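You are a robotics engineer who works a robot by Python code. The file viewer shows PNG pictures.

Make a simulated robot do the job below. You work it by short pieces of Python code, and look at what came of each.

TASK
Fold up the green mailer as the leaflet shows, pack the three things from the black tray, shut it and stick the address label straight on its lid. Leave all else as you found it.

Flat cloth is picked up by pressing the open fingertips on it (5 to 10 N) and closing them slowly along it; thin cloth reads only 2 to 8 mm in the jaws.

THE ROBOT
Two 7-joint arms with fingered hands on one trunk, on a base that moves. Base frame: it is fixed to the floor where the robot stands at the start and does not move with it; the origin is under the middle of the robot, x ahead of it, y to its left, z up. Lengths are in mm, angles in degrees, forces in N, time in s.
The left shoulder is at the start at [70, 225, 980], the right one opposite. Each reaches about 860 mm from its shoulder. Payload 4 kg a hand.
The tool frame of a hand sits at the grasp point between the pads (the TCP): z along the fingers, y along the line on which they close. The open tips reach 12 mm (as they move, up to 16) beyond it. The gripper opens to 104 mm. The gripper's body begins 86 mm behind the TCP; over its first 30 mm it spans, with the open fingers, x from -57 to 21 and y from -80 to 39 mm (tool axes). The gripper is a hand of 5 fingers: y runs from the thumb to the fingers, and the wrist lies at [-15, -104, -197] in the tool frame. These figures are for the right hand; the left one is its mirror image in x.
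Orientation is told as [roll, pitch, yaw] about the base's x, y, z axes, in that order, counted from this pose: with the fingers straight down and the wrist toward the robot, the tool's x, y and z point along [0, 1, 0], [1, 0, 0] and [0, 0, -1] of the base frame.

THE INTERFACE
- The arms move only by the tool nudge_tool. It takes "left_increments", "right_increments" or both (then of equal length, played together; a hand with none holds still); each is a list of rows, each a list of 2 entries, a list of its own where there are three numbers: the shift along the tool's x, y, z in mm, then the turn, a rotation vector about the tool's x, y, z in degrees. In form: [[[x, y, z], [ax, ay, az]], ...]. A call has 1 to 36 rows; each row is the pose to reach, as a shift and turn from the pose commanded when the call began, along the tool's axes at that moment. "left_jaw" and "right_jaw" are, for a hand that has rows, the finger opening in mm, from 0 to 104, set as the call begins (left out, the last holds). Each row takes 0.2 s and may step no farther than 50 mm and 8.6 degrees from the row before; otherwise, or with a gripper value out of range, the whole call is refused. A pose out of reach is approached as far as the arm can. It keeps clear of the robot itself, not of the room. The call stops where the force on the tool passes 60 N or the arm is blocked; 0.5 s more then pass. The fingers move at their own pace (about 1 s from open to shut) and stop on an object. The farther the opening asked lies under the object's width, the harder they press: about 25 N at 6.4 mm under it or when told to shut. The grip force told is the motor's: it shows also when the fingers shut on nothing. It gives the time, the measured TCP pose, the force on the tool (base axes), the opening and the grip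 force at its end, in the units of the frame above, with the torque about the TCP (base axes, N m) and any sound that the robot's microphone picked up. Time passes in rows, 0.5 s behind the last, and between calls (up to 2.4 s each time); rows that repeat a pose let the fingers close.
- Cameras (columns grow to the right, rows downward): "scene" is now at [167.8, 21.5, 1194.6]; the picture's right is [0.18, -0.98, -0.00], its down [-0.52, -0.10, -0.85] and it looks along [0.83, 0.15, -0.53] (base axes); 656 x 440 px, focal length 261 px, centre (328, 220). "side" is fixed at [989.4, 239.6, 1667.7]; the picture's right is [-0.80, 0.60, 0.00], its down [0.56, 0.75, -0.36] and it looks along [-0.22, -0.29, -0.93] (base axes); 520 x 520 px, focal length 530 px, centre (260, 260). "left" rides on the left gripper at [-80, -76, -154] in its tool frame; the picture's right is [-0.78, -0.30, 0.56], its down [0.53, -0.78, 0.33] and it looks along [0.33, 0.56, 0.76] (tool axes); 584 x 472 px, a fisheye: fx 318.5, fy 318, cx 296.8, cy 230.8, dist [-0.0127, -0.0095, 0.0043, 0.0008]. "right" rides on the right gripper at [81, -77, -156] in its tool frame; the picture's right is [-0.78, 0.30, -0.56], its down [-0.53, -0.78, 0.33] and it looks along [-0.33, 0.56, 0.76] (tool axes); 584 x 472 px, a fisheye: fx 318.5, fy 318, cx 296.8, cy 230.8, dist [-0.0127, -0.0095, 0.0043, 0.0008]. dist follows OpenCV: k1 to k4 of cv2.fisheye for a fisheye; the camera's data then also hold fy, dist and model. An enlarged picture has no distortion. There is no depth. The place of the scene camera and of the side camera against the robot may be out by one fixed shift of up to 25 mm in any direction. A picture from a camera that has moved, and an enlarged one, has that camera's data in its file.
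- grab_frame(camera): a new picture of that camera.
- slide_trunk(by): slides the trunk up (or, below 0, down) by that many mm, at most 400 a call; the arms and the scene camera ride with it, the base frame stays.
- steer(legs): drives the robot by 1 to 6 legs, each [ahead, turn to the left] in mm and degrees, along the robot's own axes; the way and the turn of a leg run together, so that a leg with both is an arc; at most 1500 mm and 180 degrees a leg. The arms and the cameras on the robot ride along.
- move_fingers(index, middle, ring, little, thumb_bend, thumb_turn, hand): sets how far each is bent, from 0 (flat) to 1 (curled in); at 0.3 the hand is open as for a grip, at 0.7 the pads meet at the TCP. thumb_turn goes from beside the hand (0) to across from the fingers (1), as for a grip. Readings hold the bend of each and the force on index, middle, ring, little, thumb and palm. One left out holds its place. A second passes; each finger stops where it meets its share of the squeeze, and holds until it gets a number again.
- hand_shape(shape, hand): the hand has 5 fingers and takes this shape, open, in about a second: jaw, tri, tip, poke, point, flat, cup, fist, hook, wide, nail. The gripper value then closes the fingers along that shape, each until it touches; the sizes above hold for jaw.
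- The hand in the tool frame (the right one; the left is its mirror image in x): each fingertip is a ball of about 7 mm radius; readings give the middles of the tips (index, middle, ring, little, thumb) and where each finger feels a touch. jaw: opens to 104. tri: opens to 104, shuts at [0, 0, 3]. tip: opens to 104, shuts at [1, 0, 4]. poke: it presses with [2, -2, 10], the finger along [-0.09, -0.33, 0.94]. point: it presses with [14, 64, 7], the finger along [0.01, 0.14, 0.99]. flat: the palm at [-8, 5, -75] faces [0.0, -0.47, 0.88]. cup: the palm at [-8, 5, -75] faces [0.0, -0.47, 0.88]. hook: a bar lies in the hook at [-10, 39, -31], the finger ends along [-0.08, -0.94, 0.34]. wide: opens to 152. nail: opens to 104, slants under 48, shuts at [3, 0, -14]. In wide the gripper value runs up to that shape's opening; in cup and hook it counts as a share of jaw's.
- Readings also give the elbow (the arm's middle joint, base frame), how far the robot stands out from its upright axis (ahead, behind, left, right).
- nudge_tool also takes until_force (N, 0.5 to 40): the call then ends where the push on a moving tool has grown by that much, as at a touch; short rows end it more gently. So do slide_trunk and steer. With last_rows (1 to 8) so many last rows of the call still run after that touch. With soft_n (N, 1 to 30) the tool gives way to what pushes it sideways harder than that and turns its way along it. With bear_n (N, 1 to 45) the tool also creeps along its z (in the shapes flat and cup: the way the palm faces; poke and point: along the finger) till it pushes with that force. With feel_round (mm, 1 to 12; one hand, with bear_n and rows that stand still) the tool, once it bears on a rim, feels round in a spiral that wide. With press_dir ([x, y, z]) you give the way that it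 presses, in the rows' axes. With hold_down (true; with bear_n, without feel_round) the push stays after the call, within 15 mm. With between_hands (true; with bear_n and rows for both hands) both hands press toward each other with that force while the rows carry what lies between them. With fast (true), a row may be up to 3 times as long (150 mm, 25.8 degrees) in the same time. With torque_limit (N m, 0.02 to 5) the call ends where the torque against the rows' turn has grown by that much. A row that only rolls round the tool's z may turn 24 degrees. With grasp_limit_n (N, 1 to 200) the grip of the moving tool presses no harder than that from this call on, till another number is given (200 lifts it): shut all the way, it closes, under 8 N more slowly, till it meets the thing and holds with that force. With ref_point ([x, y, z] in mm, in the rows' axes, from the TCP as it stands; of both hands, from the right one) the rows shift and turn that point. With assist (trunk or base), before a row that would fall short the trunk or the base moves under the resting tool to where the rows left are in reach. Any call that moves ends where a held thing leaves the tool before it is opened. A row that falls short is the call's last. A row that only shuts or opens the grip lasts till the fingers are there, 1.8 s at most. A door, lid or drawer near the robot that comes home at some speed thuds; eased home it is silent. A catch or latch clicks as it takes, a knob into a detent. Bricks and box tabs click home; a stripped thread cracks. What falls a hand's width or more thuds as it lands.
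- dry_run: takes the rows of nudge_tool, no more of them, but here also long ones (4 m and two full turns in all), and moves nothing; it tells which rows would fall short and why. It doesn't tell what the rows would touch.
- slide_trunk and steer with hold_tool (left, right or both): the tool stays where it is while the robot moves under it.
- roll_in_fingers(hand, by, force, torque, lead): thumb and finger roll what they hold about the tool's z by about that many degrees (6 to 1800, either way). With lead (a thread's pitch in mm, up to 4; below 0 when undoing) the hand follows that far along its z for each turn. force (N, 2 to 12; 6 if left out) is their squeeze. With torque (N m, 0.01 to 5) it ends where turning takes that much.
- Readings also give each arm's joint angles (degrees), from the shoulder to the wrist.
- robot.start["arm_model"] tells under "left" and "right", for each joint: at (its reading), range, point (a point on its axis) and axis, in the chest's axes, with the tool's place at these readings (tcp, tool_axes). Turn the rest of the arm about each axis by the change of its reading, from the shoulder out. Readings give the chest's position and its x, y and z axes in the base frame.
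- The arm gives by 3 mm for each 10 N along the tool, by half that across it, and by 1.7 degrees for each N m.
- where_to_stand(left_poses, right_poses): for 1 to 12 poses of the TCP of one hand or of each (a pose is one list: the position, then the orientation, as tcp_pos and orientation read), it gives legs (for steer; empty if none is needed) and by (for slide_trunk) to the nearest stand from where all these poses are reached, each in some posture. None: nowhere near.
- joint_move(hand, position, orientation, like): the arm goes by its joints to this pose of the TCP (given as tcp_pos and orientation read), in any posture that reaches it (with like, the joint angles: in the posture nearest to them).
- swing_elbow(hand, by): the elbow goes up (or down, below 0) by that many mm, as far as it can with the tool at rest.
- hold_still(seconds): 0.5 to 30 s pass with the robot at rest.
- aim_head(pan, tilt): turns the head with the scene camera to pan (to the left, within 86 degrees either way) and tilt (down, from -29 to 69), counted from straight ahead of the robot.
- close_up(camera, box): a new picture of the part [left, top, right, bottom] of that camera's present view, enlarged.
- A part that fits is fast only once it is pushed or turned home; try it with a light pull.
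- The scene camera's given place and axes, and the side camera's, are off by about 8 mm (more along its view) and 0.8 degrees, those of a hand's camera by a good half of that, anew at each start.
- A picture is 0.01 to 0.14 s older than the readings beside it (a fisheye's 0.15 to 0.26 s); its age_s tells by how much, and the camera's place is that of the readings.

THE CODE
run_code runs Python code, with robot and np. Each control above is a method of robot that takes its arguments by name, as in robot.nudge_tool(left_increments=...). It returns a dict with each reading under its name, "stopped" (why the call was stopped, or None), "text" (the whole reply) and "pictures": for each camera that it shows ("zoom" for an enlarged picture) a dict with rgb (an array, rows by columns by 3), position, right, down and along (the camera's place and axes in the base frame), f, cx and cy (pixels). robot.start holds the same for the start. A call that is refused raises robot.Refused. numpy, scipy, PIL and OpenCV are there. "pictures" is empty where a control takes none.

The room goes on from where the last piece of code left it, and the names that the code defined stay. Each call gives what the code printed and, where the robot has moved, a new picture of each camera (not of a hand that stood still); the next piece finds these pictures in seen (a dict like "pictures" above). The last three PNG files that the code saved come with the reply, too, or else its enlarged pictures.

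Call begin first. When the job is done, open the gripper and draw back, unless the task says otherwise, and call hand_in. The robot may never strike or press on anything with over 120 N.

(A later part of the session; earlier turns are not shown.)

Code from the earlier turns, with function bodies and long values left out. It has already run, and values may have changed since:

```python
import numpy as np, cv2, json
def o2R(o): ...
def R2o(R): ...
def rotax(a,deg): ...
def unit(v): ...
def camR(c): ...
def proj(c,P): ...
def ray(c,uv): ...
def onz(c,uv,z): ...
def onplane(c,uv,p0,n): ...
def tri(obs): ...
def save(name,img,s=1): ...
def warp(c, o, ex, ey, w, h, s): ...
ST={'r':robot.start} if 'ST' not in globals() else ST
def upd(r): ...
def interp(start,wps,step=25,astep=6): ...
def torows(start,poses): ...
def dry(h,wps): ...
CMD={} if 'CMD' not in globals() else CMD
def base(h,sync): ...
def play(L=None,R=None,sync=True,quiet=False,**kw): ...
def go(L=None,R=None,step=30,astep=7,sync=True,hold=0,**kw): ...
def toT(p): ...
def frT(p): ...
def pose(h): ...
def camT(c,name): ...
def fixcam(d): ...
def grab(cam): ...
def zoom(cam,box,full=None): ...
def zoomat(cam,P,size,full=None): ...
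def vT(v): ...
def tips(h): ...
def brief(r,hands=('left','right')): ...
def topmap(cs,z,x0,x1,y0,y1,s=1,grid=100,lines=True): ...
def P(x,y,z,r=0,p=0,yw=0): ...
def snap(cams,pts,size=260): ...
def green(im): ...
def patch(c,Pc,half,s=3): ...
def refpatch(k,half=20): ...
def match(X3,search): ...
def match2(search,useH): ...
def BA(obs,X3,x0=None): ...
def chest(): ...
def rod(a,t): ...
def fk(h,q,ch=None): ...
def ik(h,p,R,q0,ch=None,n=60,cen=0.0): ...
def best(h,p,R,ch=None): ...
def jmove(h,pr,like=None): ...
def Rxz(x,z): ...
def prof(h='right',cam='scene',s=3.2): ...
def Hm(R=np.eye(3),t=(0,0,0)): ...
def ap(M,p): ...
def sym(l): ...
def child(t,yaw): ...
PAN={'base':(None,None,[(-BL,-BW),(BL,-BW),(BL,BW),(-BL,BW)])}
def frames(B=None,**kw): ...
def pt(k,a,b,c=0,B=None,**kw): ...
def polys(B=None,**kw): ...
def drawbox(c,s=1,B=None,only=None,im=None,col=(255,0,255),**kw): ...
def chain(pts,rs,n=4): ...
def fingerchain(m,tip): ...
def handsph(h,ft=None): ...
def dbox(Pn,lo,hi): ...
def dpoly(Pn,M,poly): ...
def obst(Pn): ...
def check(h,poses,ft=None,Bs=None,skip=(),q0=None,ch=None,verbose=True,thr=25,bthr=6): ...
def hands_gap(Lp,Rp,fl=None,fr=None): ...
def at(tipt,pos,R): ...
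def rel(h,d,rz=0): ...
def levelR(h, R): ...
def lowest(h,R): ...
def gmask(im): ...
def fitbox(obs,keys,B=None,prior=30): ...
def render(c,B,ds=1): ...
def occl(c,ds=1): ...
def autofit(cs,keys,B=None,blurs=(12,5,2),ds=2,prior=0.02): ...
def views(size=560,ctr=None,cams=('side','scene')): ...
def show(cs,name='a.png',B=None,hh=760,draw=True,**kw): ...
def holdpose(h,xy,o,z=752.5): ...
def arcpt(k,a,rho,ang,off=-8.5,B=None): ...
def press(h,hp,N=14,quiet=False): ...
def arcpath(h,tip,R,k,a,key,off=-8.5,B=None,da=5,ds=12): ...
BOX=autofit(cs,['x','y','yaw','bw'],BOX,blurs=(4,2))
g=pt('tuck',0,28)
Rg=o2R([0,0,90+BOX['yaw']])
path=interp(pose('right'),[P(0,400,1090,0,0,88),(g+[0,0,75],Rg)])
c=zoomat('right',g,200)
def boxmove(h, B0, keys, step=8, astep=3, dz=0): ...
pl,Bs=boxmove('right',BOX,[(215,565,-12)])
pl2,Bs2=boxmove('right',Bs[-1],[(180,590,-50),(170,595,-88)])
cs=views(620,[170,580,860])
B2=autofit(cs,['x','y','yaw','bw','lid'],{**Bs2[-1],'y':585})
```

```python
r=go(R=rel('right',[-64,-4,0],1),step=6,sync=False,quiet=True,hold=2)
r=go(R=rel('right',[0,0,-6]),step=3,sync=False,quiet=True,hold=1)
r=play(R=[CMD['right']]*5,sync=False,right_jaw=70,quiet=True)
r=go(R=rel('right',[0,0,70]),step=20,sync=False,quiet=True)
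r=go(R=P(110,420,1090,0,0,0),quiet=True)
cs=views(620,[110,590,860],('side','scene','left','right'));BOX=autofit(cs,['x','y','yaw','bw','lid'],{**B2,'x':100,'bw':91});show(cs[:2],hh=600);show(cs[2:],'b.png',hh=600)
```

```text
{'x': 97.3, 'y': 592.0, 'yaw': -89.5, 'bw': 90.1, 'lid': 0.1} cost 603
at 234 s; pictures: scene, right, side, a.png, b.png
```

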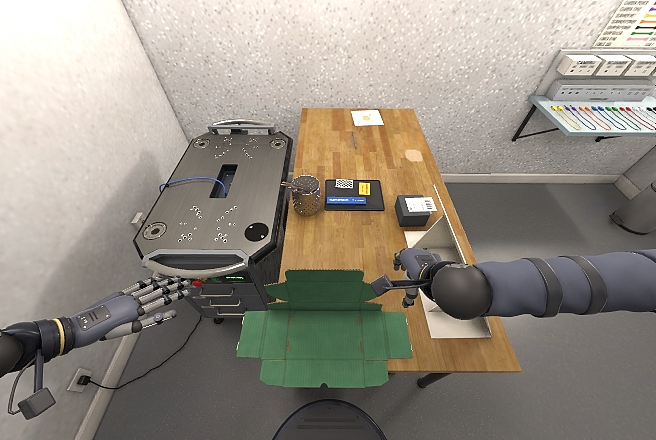

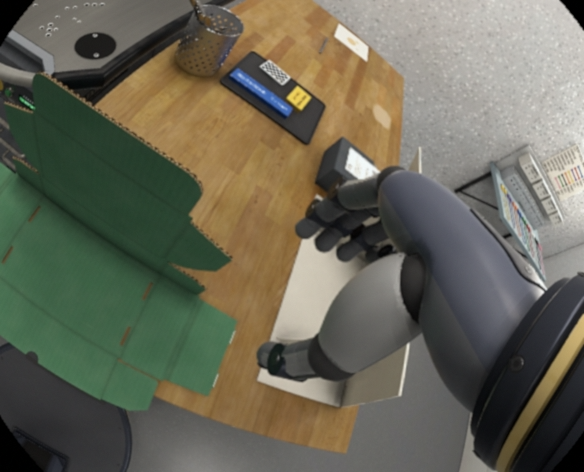

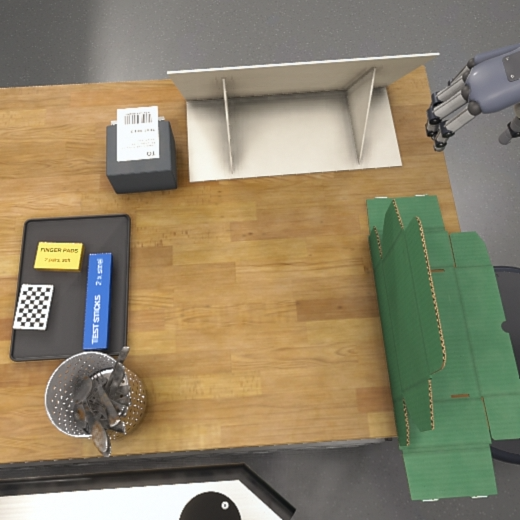

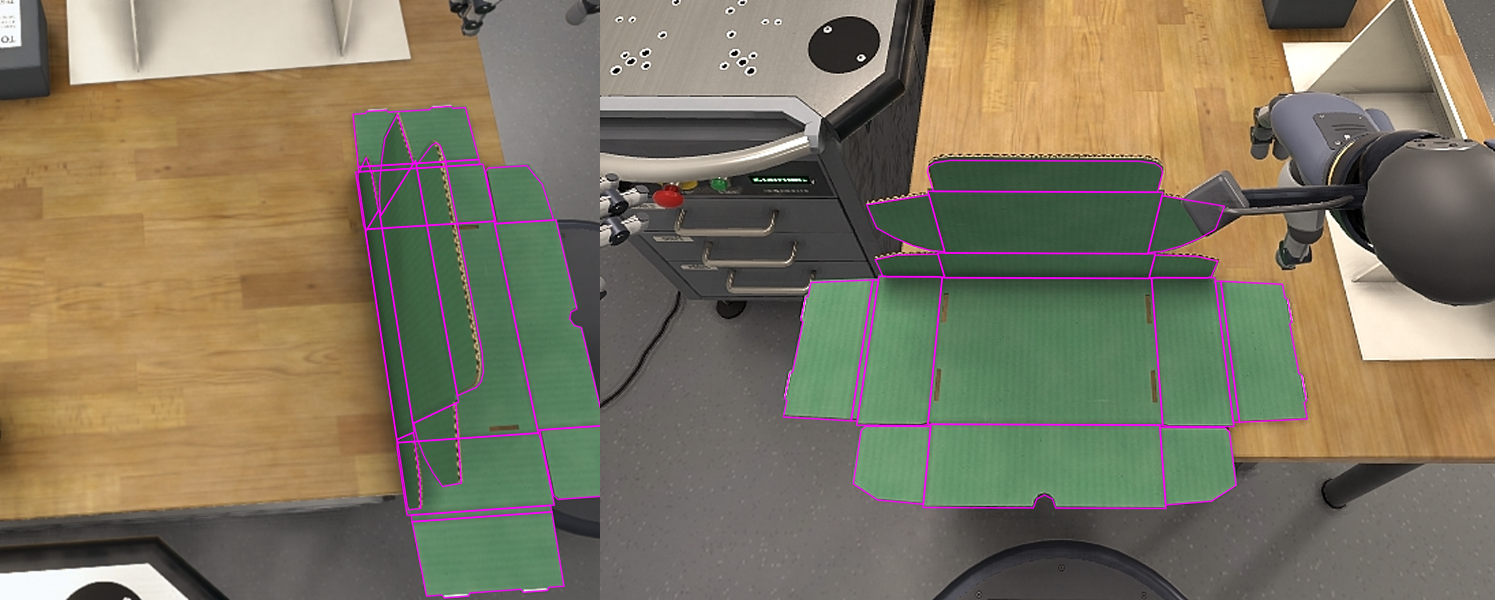

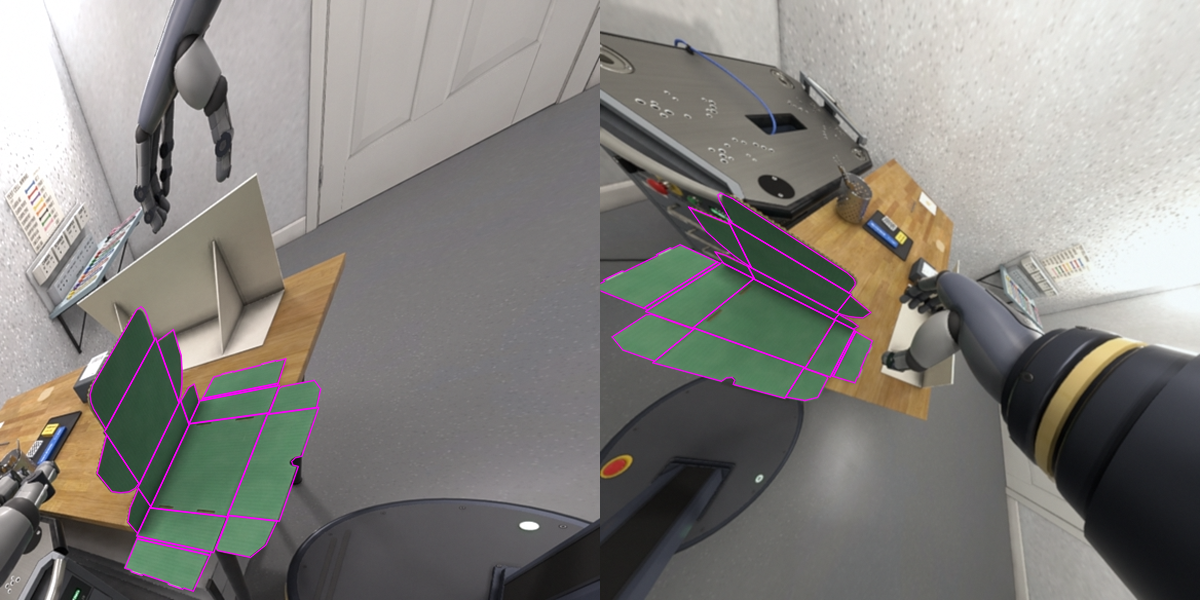

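```python
r=upd(robot.steer(legs=[[-135,0]]));r=upd(robot.slide_trunk(by=-190));brief(r);print(chest()[0])
r=upd(robot.hand_shape(shape='flat',hand='right'))
r=upd(robot.hand_shape(shape='jaw',hand='left'))
r=play(L=[pose('left')]*4,R=[pose('right')]*4,left_jaw=95,quiet=True)
r=upd(robot.aim_head(pan=0,tilt=52))
TRt=np.array(r['right_fingertips'][1]);print(r['right_fingertips'])
HP=holdpose('left',(104,600),[0,0,-86])
lp=interp(pose('left'),[P(0,800,900,0,0,-60),(HP[0]+[-15,0,100],HP[1]),(HP[0]+[0,0,25],HP[1])])
check('left',lp+[HP],bthr=12)
Rr=o2R([0,-20,15])
pl,Bs=arcpath('right',TRt,Rr,'fw',32,[(60,-8),(59,60),(60,136)],off=-10,da=6)
p0=pl[0][0]
rp=interp(pose('right'),[(p0+[-60,-40,60],Rr),(p0+[-40,0,0],Rr),pl[0]])
check('right',rp+pl,Bs=[BOX]*len(rp)+Bs);print(hands_gap([HP],pl))
```

```text
t=239.3 stop=None
 l p=[-114.9  947.9  861.2] o=[  0.1 -10.2 -40. ] F=[ 0.8 -0.1 -0.6] T=[-0.01, 0.05, 0.02] w=96.1 g=0.0 ff=[0.1, 0.0, 0.1, 0.0, 0.0, 0.1] q=[74, 103, -122, 118, -27, 12, 81] el=[-422, 1120, 1257]
 r p=[-25.1 419.1 900.1] o=[ 0.2 -0.1  0.3] F=[ 0.1 -0.2 -0.5] T=[-0.02, -0.0, 0.01] w=67.6 g=0.1 ff=[0.0, 0.0, 0.1, 0.0, 0.0, 0.0] q=[67, 51, -103, 136, 20, -82, 96] el=[-149, 99, 1160]
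[-424.3  567.  1250.3]
[[13.0, 96.3, -23.9], [-11.1, 106.2, -20.1], [-32.9, 97.6, -23.9], [-53.9, 73.1, -33.5], [40.7, 56.4, -47.3]]
left rows 22 min joint margin 18 at 5 [5, 74, -30, 121, -100, 41, 154] ik err 0.0 at 10
  base-index 1@21; base-middle 2@21; base-ring 6@21; base-thumb 2@21; bw-little 11@21; dM-wrist 8@21; lid-little 11@20; lid-palm 9@20; lid-wrist 8@21; table-index 3@21; table-middle 4@21; table-ring 8@21; table-thumb 3@21; tuck-wrist 8@20
right rows 42 min joint margin 8 at 0 [53, 50, -93, 136, 11, -85, 91] ik err 0.0 at 13
  fw-index 1@16; fw-little 4@15; fw-middle -4@16; fw-ring -4@16; table-middle 24@15
(23, 25, 'thumb', 'middle')
at 243 s; pictures: scene, right, left, side
```

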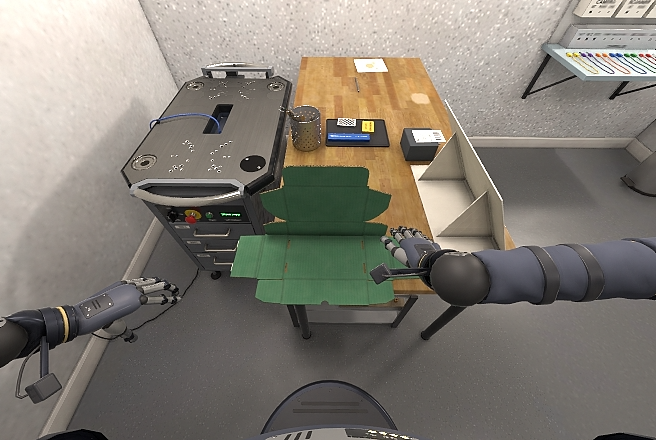

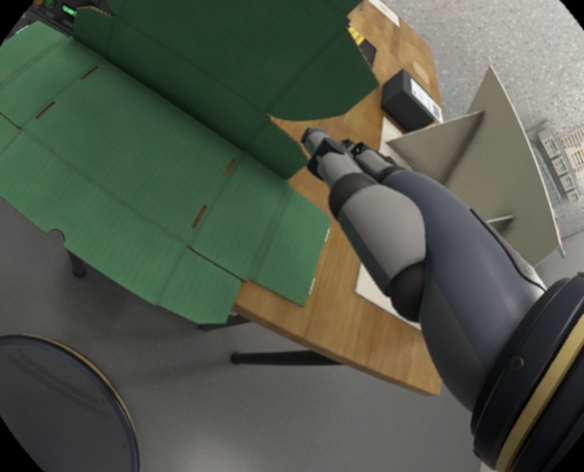

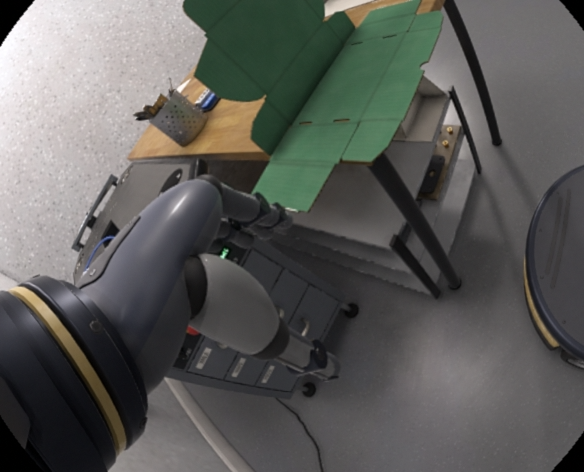

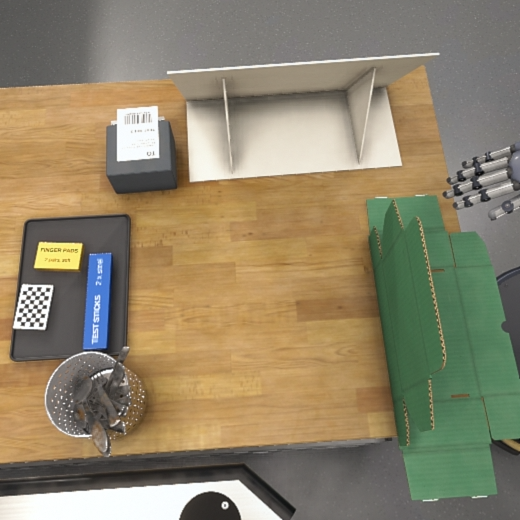

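```python
r=go(L=P(-90,940,960,0,-5,-45),quiet=True)
pp=P(-60,900,960,0,0,-60);print(best('left',*pp)[:3]);r=jmove('left',pp)
HP=holdpose('left',(102,600),[0,0,-84])
lp=interp(pose('left'),[P(20,740,900,0,0,-75),(HP[0]+[-15,0,100],HP[1]),(HP[0]+[0,0,25],HP[1])])
check('left',lp+[HP],bthr=12)
r=play(L=lp,quiet=True)
r=press('left',HP,20)
pl,Bs=arcpath('right',TRt,Rr,'fw',32,[(60,-14),(59,60),(60,136)],off=-10,da=6)
p0=pl[0][0]
rp=interp(pose('right'),[(p0+[-70,-60,80],Rr),(p0+[-45,0,0],Rr),pl[0]])
check('right',rp)
r=play(R=rp)
```

```text
(array([-21.2,  63.8,  19.5, 123. ,  90.9, -71.1, -40.7]), np.float64(0.006380860663578363), np.float64(21.033130338168633))
t=248.4 stop=None
 l p=[-60.6 898.8 960.2] o=[ -0.1  -0.3 -60.1] F=[-0.3  0.8  0. ] T=[-0.01, -0.03, -0.02] w=96.1 g=0.1 ff=[0.1, 0.0, 0.0, 0.1, 0.0, 0.0] q=[-22, 64, 20, 123, 91, -71, -41] el=[-393, 1091, 1108]
left rows 20 min joint margin 21 at 0 [-15, 67, 9, 123, 91, -66, -39] ik err 0.0 at 15
  base-index 1@19; base-middle 2@19; base-ring 6@19; base-thumb 2@19; bw-little 11@19; lid-little 11@18; lid-palm 11@18; table-index 3@19; table-middle 4@19; table-ring 8@19; table-thumb 3@19
t=256.3 stop=None
 l p=[101.6 598.9 762.8] o=[  0.3  -1.7 -83.8] F=[-4.3  5.8 20.5] T=[-0.35, -0.11, -0.05] w=92.6 g=0.2 ff=[0.0, 14.3, 0.1, 0.0, 7.2, 0.1] q=[34, 14, -44, 68, 66, -64, -61] el=[-162, 862, 990]
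  > left_mean force: [-0.33, 3.57, 16.53]
  > left_still pressing with: 20
  > left_touch: [-, [8.2, 55.7, 11.9], -, -, [-2.6, -59.1, 8.6]]
  > right_mean force: [-0.17, -0.17, 0.06]
right rows 18 min joint margin 7 at 1 [42, 48, -88, 137, 3, -87, 87] ik err 0.0 at 10
  fw-little 3@17; table-middle 22@17
t=261.1 stop=None
 r p=[-122.7  605.1  671.6] o=[  0.2 -20.1  14.8] F=[-0.5 -0.3  0. ] T=[-0.0, -0.01, 0.03] w=0.0 g=0.0 ff=[0.1, 0.0, 0.0, 0.0, 0.0, 0.0] q=[29, 14, -116, 90, -36, -80, 112] el=[-203, 281, 962]
  > left_still pressing with: 20
  > left_touch: [-, [8.3, 55.8, 11.0], -, -, [1.1, -59.2, 6.8]]
at 261 s; pictures: scene, right, left, side
```

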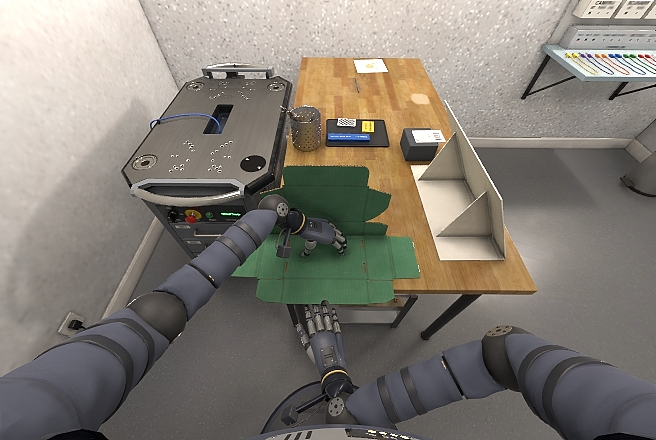

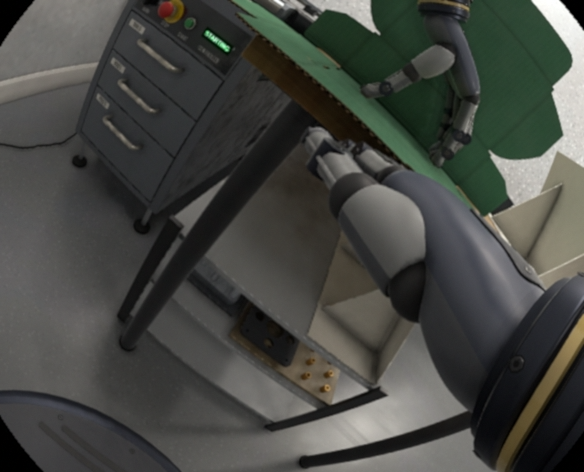

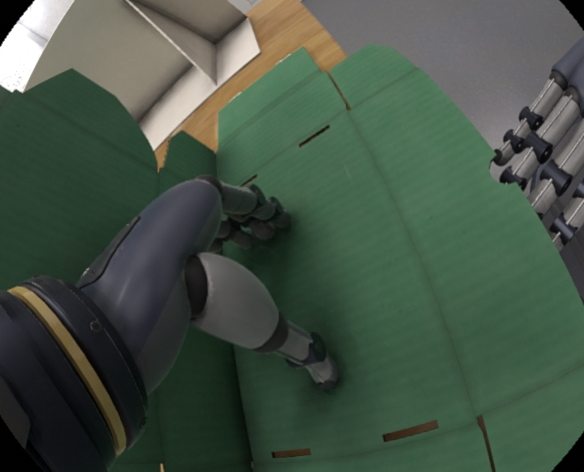

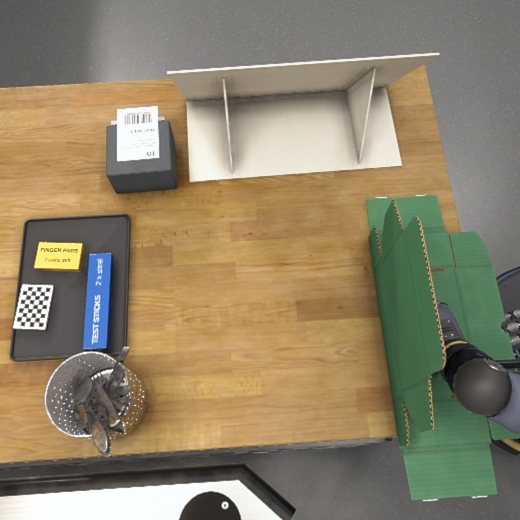

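```python
pl,Bs=arcpath('right',TRt,Rr,'fw',32,[(60,-14),(57,20),(59,60),(60,132)],off=-10,da=5)
r=play(R=pl[1:]+[pl[-1]]*3,sync=False)
cs=views(480,[80,590,790],('scene','left','right'));B2=autofit(cs,['x','y','yaw','fw'],{**BOX,'fw':128});show(cs,'b.png',B=B2,hh=500)
i0=[i for i,b in enumerate(Bs) if b['fw']>=66][0]
r=play(R=pl[i0:][::-1]+[pl[i0]]*2,sync=False)
cs=views(480,[80,590,790],('side','scene','left','right'));BOX=autofit(cs,['x','y','yaw','fw','bw'],{**B2,'fw':90});show(cs[1:],hh=500)
```

```text
t=268.4 stop=None
 r p=[-39.5 609.5 745.9] o=[  0.2 -20.   15.1] F=[-6.3  0.6 -3.7] T=[-0.03, 0.01, 0.08] w=0.0 g=0.0 ff=[0.1, 9.0, 0.0, 0.1, 0.0, 0.1] q=[41, 18, -109, 101, -24, -77, 102] el=[-148, 262, 1001]
  > left_mean force: [3.08, -0.11, 20.17]
  > left_still pressing with: 20
  > left_touch: [-, [7.9, 56.4, 10.6], -, -, [1.0, -59.7, 6.1]]
  > right_mean force: [-5.54, 3.77, -3.23]
  > right_touch: [-, [-14.7, 112.6, -17.8], -, -, -]
{'x': 122.1, 'y': 583.9, 'yaw': -83.4, 'fw': 94.0} cost 20934
t=272.1 stop=None
 r p=[-98.  609.3 750.9] o=[  0.2 -21.6  14.6] F=[-2.  -2.5  6.2] T=[0.16, -0.81, -0.11] w=0.0 g=0.0 ff=[0.0, 7.1, 0.0, 0.0, 0.0, 0.1] q=[35, 17, -112, 105, -32, -86, 103] el=[-175, 266, 980]
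  > left_mean force: [2.75, -0.71, 19.2]
  > left_still pressing with: 20
  > left_touch: [-, [7.8, 57.1, 11.8], -, -, [-0.1, -61.4, 6.6]]
  > right_mean force: [-1.99, -0.24, 6.3]
  > right_touch: [-, [-15.1, 118.0, -24.5], -, -, -]
{'x': 102.1, 'y': 590.5, 'yaw': -89.7, 'fw': 74.0, 'bw': 89.5} cost 22635
at 272 s; pictures: scene, right, side, b.png, a.png
```

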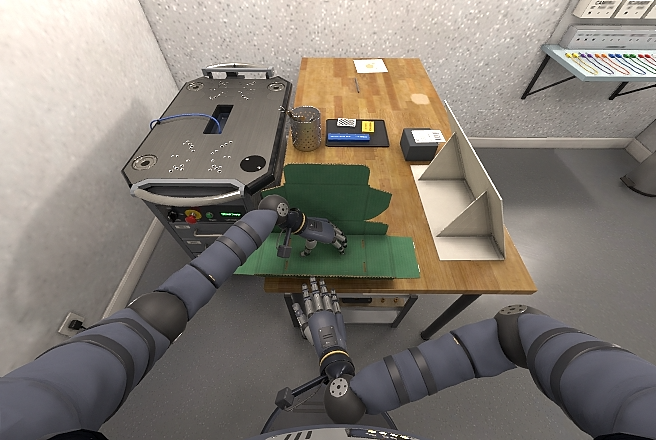

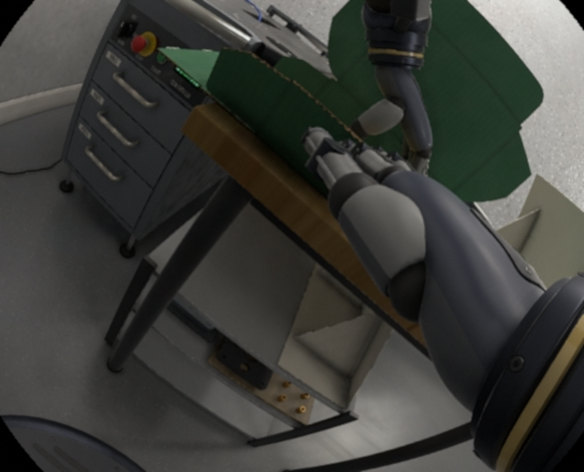

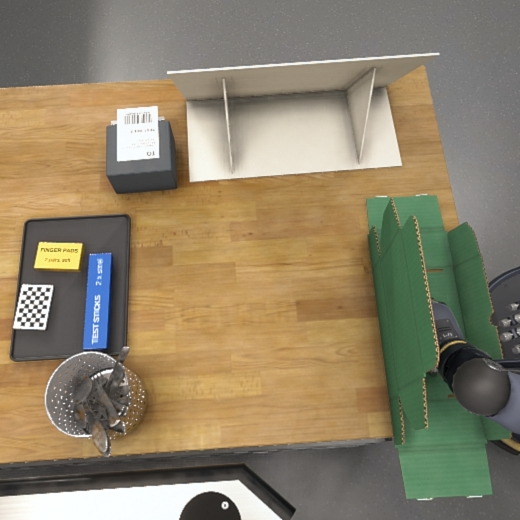

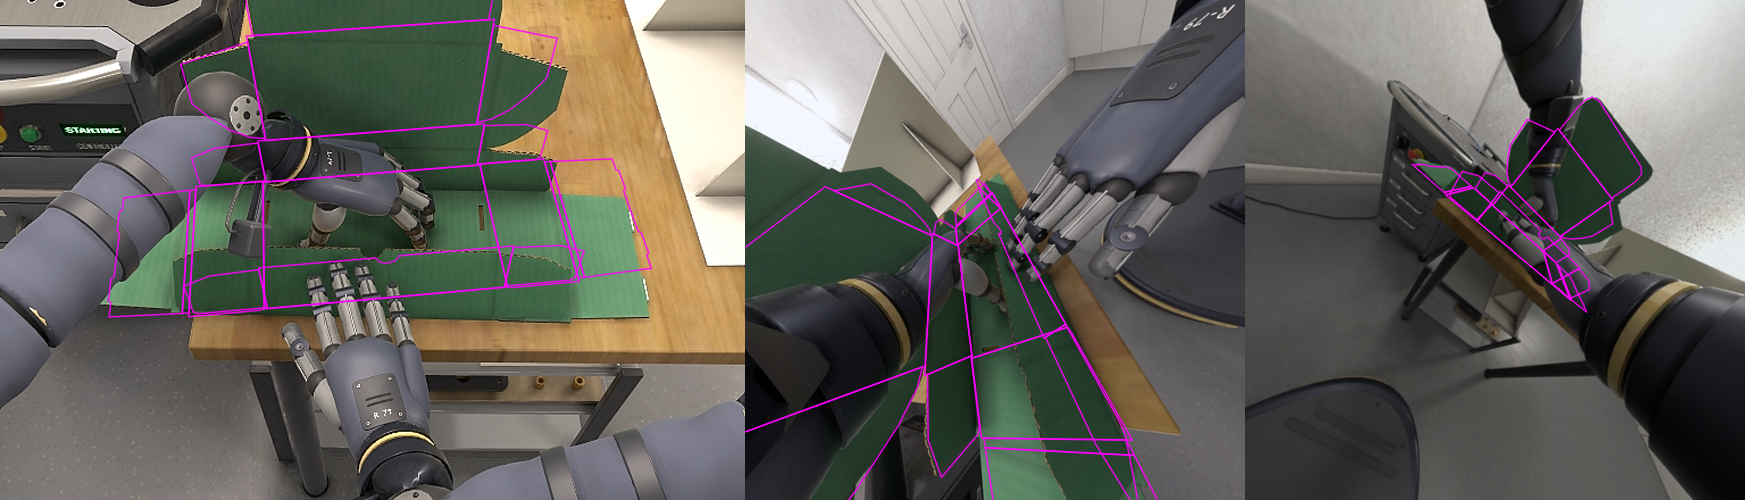

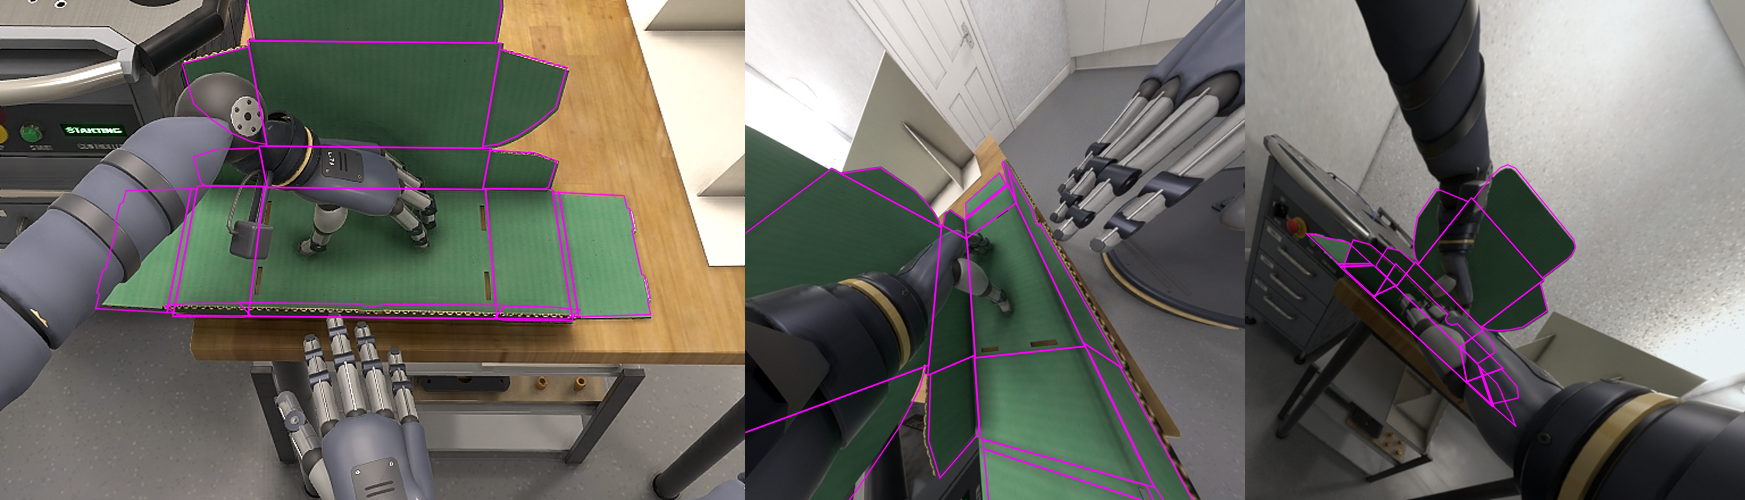

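```python
t=tips('right')[1];print(t,ST['r']['right_fingertips'],ST['r']['right_bend'])
cs=[zoomat('left',t,70),zoomat('scene',t,90),zoomat('right',t,90)]
show(cs,hh=560,draw=False)
```

```text
[ -4.7 622.7 816.2] [[13.0, 96.3, -23.9], [-10.4, 111.1, -26.3], [-32.2, 97.4, -23.5], [-54.0, 70.5, -30.7], [40.7, 56.4, -47.3]] [0.0, 0.0, 0.0, 0.06, 0.7, 0.0]
at 272 s; pictures: a.png
```

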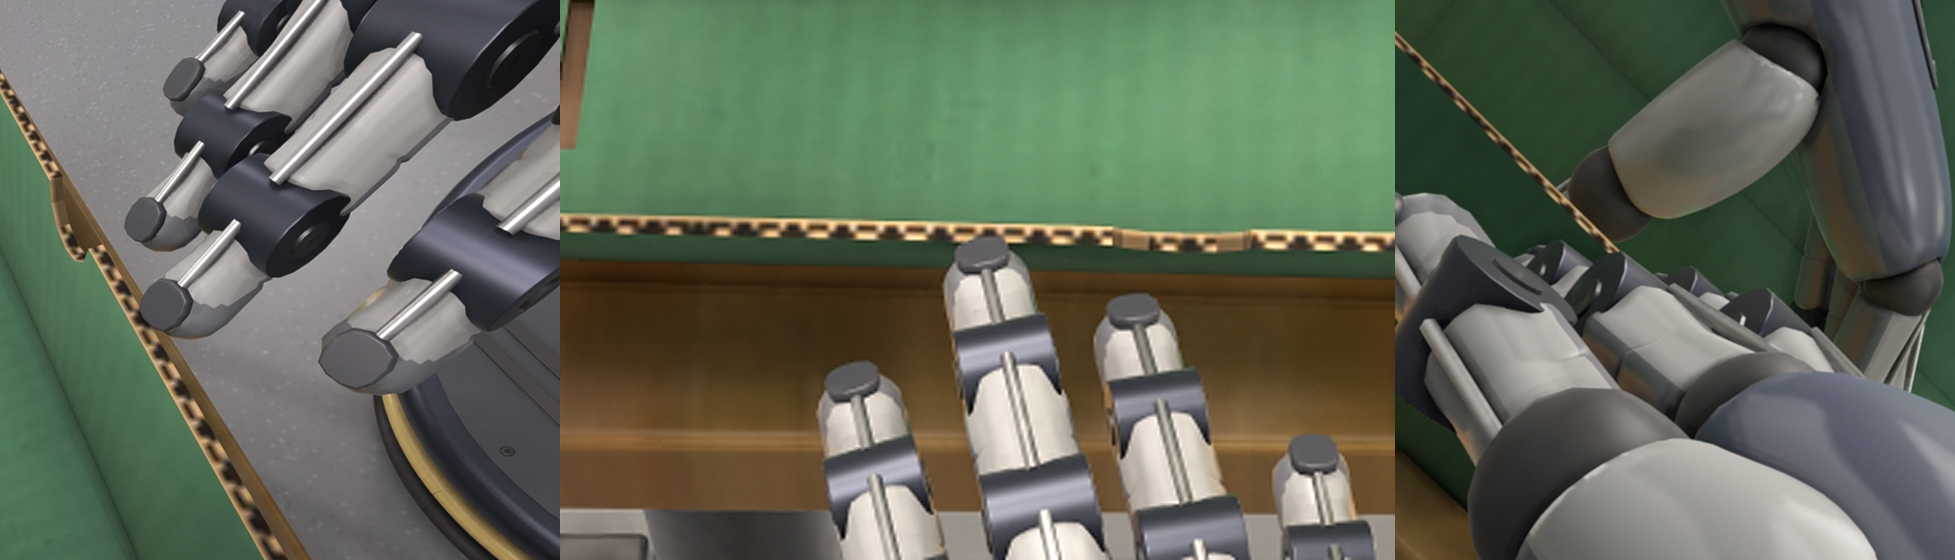

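```python
for d in ([0,0,7],[0,0,7],[0,0,8]):
    r=go(R=rel('right',d),step=3,sync=False,hold=2,quiet=True)
    print(vT(r['right_mean force']),r['right_finger forces'],r.get('right_touch'),tips('right')[1])
t=tips('right')[1]
cs=[zoomat('left',t,120),zoomat('scene',t,150)]
show(cs,hh=560,draw=False)
```

```text
[-1.7 -1.   6. ] [0.0, 7.2, 0.0, 0.0, 0.0, 0.0] [None, [-13.9, 112.8, -17.9], None, None, None] [ -8.4 622.  815.2]
[-0.7  0.   3.4] [0.0, 2.8, 0.1, 0.1, 0.0, 0.0] [None, [-15.4, 110.3, -14.2], None, None, None] [ -8.4 621.1 814.8]
[0.  0.2 0.1] [0.0, 0.0, 0.0, 0.0, 0.0, 0.1] None [ -5.6 621.1 822.3]
at 276 s; pictures: scene, right, side, a.png
```

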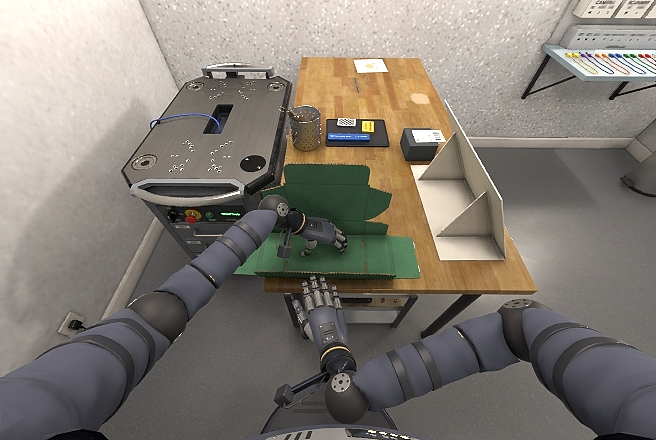

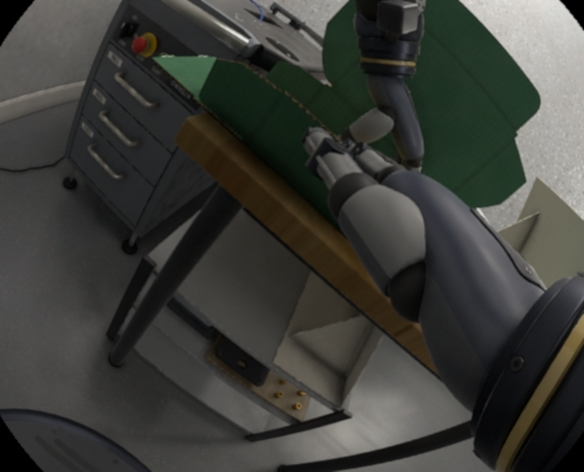

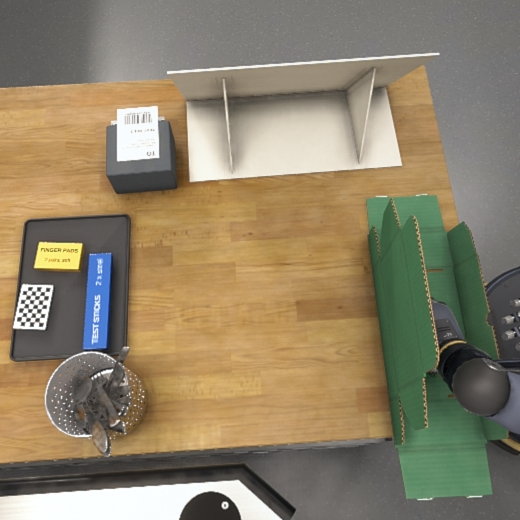

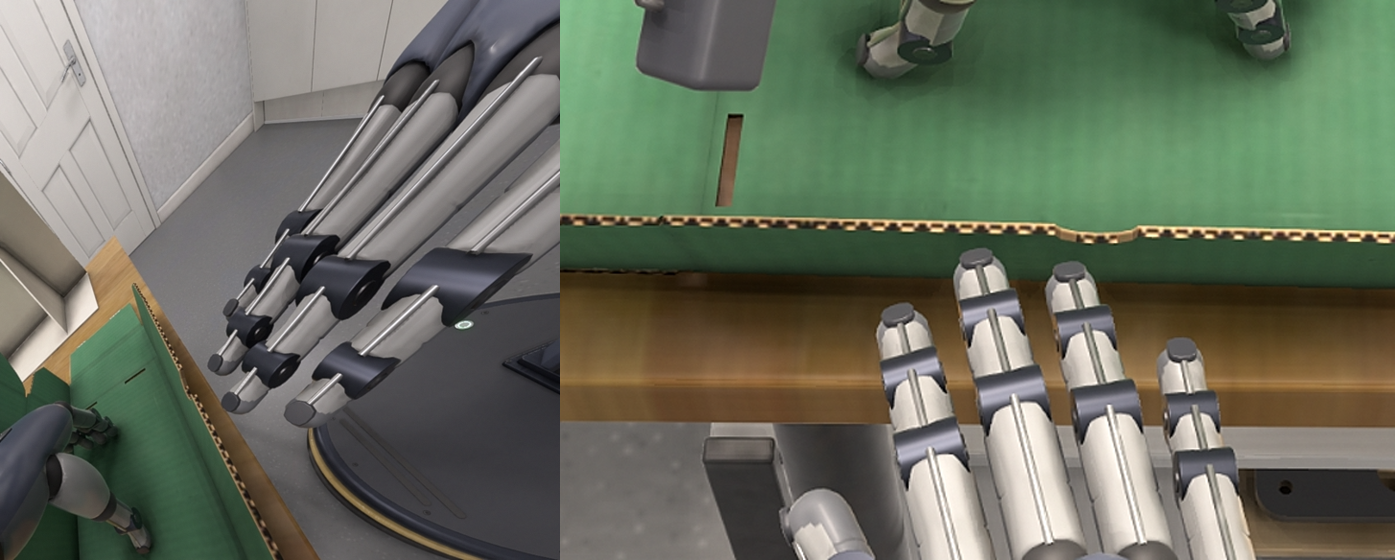

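```python
lib8=r'''
ZT=750.0;TH=2.6
def render(c,B,ds=1):
    H,W=c['rgb'].shape[:2];m=np.zeros((H//ds*2,W//ds*2),np.uint8)
    for k,pl in polys(B).items():
        d=(pl-c['position'])@c['along']-25;o=[]
        for i in range(len(pl)):
            j=(i+1)%len(pl)
            if d[i]>0:o.append(pl[i])
            if (d[i]>0)!=(d[j]>0): o.append(pl[i]+(pl[j]-pl[i])*d[i]/(d[i]-d[j]))
        if len(o)>2: cv2.fillPoly(m,[np.round((proj(c,np.array(o))/ds*2-0.5)*16).astype(np.int32)],255,cv2.LINE_AA,4)
    return cv2.resize(m,(W//ds,H//ds),interpolation=cv2.INTER_AREA).astype(np.float32)/255
HINGE={k:[] for k in PAN}
def freepts(k,n=3.0):
    pl=np.array(PAN[k][2],float);out=[]
    kids=[PAN[j][1] for j in PAN if PAN[j][0]==k]
    for i in range(len(pl)):
        a,b=pl[i],pl[(i+1)%len(pl)];m=max(1,int(np.linalg.norm(b-a)/n))
        for t in (np.arange(m)+.5)/m:
            q=np.r_[a+(b-a)*t,0]
            if k!='base' and abs(q[1])<0.5: continue
            if any(abs((np.linalg.inv(M)@np.r_[q,1])[1])<0.5 for M in kids): continue
            out.append(q)
    return np.array(out).reshape(-1,3)
FREE={k:freepts(k) for k in PAN}
def desc(k): return [k]+sum([desc(j) for j in PAN if PAN[j][0]==k],[])
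def ridge(c):
    if 'ridge' not in c:
        f=c['rgb'].astype(np.float32);g=cv2.GaussianBlur(f[...,0],(0,0),0.6)
        v=np.sqrt(np.maximum(cv2.GaussianBlur((g-cv2.GaussianBlur(g,(0,0),2))**2,(0,0),1.3),0))
        c['ridge']=np.minimum(v/(cv2.GaussianBlur(g,(0,0),3)+30),0.3)
    return c['ridge']
def escore(cs,B,ks):
    F=frames(B);Pq=np.vstack([ap(F[k],FREE[k]) for k in ks if len(FREE[k])]);s=0
    for c in cs:
        E=ridge(c);ok=(Pq-c['position'])@c['along']>20;uv=proj(c,Pq[ok]).astype(np.float32)-0.5
        if not len(uv): continue
        v=cv2.remap(E,uv[:,0:1],uv[:,1:2],cv2.INTER_LINEAR)
        if 'occ' in c: v=v*cv2.remap(c['occ'],uv[:,0:1]/2,uv[:,1:2]/2,cv2.INTER_LINEAR)
        s+=v.sum()/len(Pq)
    return s
def scan(cs,k,lo,hi,B=None,kids=True,st=0.5,quiet=False):
    B=dict(B or BOX);A=np.arange(lo,hi+.01,st);ks=desc(k) if kids else [k]
    S_=np.array([[escore([c],{**B,k:a},ks) for c in cs] for a in A]);B[k]=float(A[S_.sum(1).argmax()])
    if not quiet: print(k,B[k],'per cam',[(c['name'],float(A[i]),round(float(S_[i,j]),2)) for j,(c,i) in enumerate(zip(cs,S_.argmax(0)))])
    return B
def efit(cs,keys,B=None):
    from scipy.optimize import minimize
    B=dict(B or BOX);x0=np.array([B[k] for k in keys],float)
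    s=minimize(lambda x:-escore(cs,{**B,**dict(zip(keys,x))},list(PAN)),x0,method='Nelder-Mead',options=dict(initial_simplex=np.vstack([x0,x0+np.eye(len(x0))*1.2]),xatol=0.05,fatol=1e-4,maxfev=500))
    B.update(dict(zip(keys,map(float,s.x))));print({k:round(B[k],1) for k in keys});return B
'''
open('lib8.py','w').write(lib8);exec(lib8)
cs=views(480,[80,590,790],('side','scene'))+[zoomat('left',pt('fw',0,60),200)]
BOX=autofit(cs[:2],['x','y','yaw','bw'],{**BOX,'fw':80})
BOX=scan(cs,'fw',60,110);BOX=scan(cs,'bw',80,100)
show(cs,hh=560)
```

```text
{'x': 100.5, 'y': 590.8, 'yaw': -90.5, 'bw': 89.3} cost 892
fw 77.5 per cam [('side', 75.5, 0.07), ('scene', 77.0, 0.21), ('left', 79.0, 0.08)]
bw 89.0 per cam [('side', 89.0, 0.1), ('scene', 89.0, 0.08), ('left', 87.5, 0.03)]
at 276 s; pictures: a.png
```

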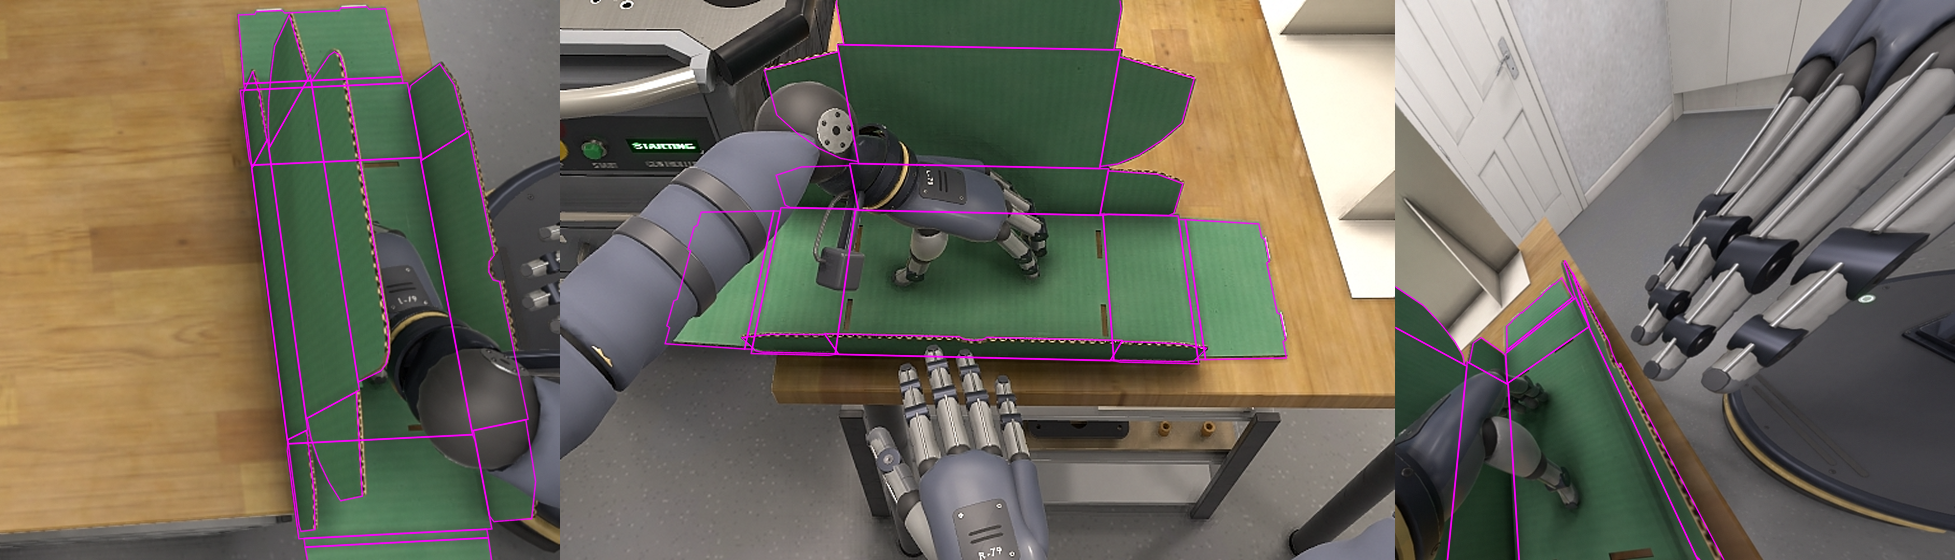

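```python
pl,Bs=arcpath('right',TRt,Rr,'fw',35,[(52,62),(52,128)],off=-10,da=5)
r=play(R=interp(CMD['right'],[(pl[0][0]+[-8,0,10],Rr),pl[0]],8)+pl[1:]+[pl[-1]]*3,sync=False)
cs=views(480,[80,590,790],('side','scene'))+[zoomat('left',pt('fw',0,60,fw=125),200)]
B2=autofit(cs[:2],['x','y','yaw'],{**BOX,'fw':125},blurs=(5,2))
B2=scan(cs,'fw',100,145,B2);show(cs,B=B2,hh=560)
```

```text
t=281.0 stop=None
 r p=[-41.5 610.7 742.3] o=[  0.1 -20.5  14.9] F=[-3.1 -0.6  1.1] T=[-0.02, -0.23, 0.07] w=0.0 g=0.0 ff=[0.0, 3.0, 0.1, 0.0, 0.0, 0.0] q=[40, 17, -109, 100, -26, -78, 103] el=[-150, 263, 1000]
  > left_mean force: [3.05, -1.61, 19.19]
  > left_still pressing with: 20
  > left_touch: [-, [7.3, 56.9, 11.1], -, -, [0.8, -62.0, 6.3]]
  > right_mean force: [-3.09, 1.69, 0.3]
  > right_touch: [-, [-14.1, 113.5, -18.2], -, -, -]
{'x': 101.0, 'y': 591.0, 'yaw': -90.4} cost 823
fw 124.5 per cam [('side', 123.5, 0.09), ('scene', 126.5, 0.09), ('left', 131.5, 0.06)]
at 281 s; pictures: scene, right, side, a.png
```

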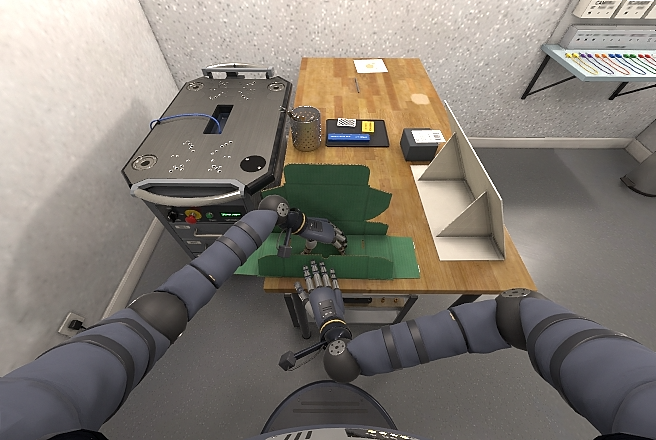

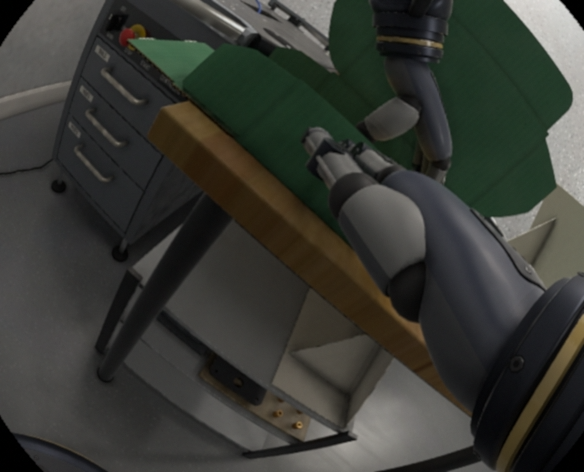

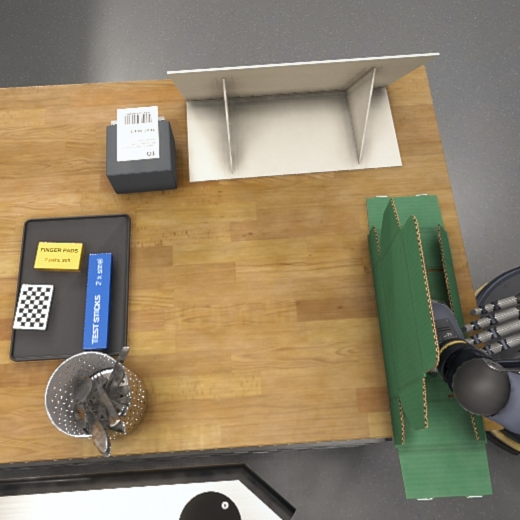

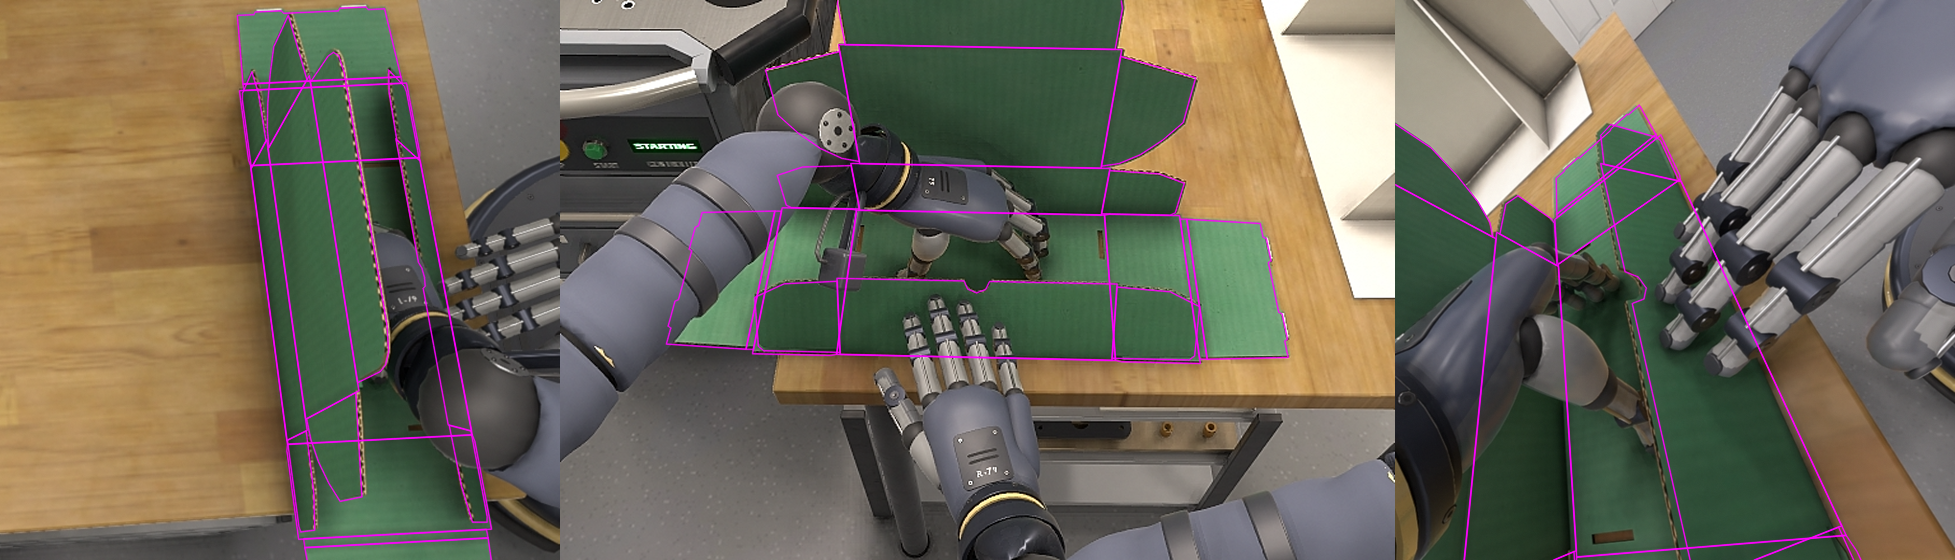

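```python
pl,Bs=arcpath('right',TRt,Rr,'fw',35,[(52,128),(52,132),(51,100),(51,66)],off=-10,da=5)
r=play(R=pl[1:2]*3+pl[2:]+[pl[-1]]*2,sync=False)
cs=views(480,[80,590,790],('side','scene'))+[zoomat('left',pt('fw',0,60,fw=90),200)]
BOX=autofit(cs[:2],['x','y','yaw'],{**B2,'fw':90},blurs=(5,2))
BOX=scan(cs,'fw',70,110);BOX=scan(cs,'bw',80,100);show(cs,hh=560)
```

```text
t=284.9 stop=None
 r p=[-95.1 611.5 737.3] o=[  0.2 -20.1  14.8] F=[-0.1  0.5  0.7] T=[0.01, -0.02, -0.01] w=0.0 g=0.0 ff=[0.0, 0.0, 0.0, 0.0, 0.1, 0.1] q=[35, 16, -112, 102, -30, -84, 104] el=[-173, 268, 982]
  > left_mean force: [2.44, -1.04, 19.43]
  > left_still pressing with: 20
  > left_touch: [-, [7.1, 57.4, 11.8], -, -, [1.2, -60.8, 6.2]]
  > right_mean force: [0.26, 0.27, 0.14]
{'x': 102.1, 'y': 590.8, 'yaw': -90.4} cost 1023
fw 93.5 per cam [('side', 92.0, 0.09), ('scene', 92.5, 0.19), ('left', 94.0, 0.11)]
bw 89.5 per cam [('side', 89.5, 0.1), ('scene', 90.0, 0.08), ('left', 89.0, 0.04)]
at 285 s; pictures: scene, right, side, a.png
```

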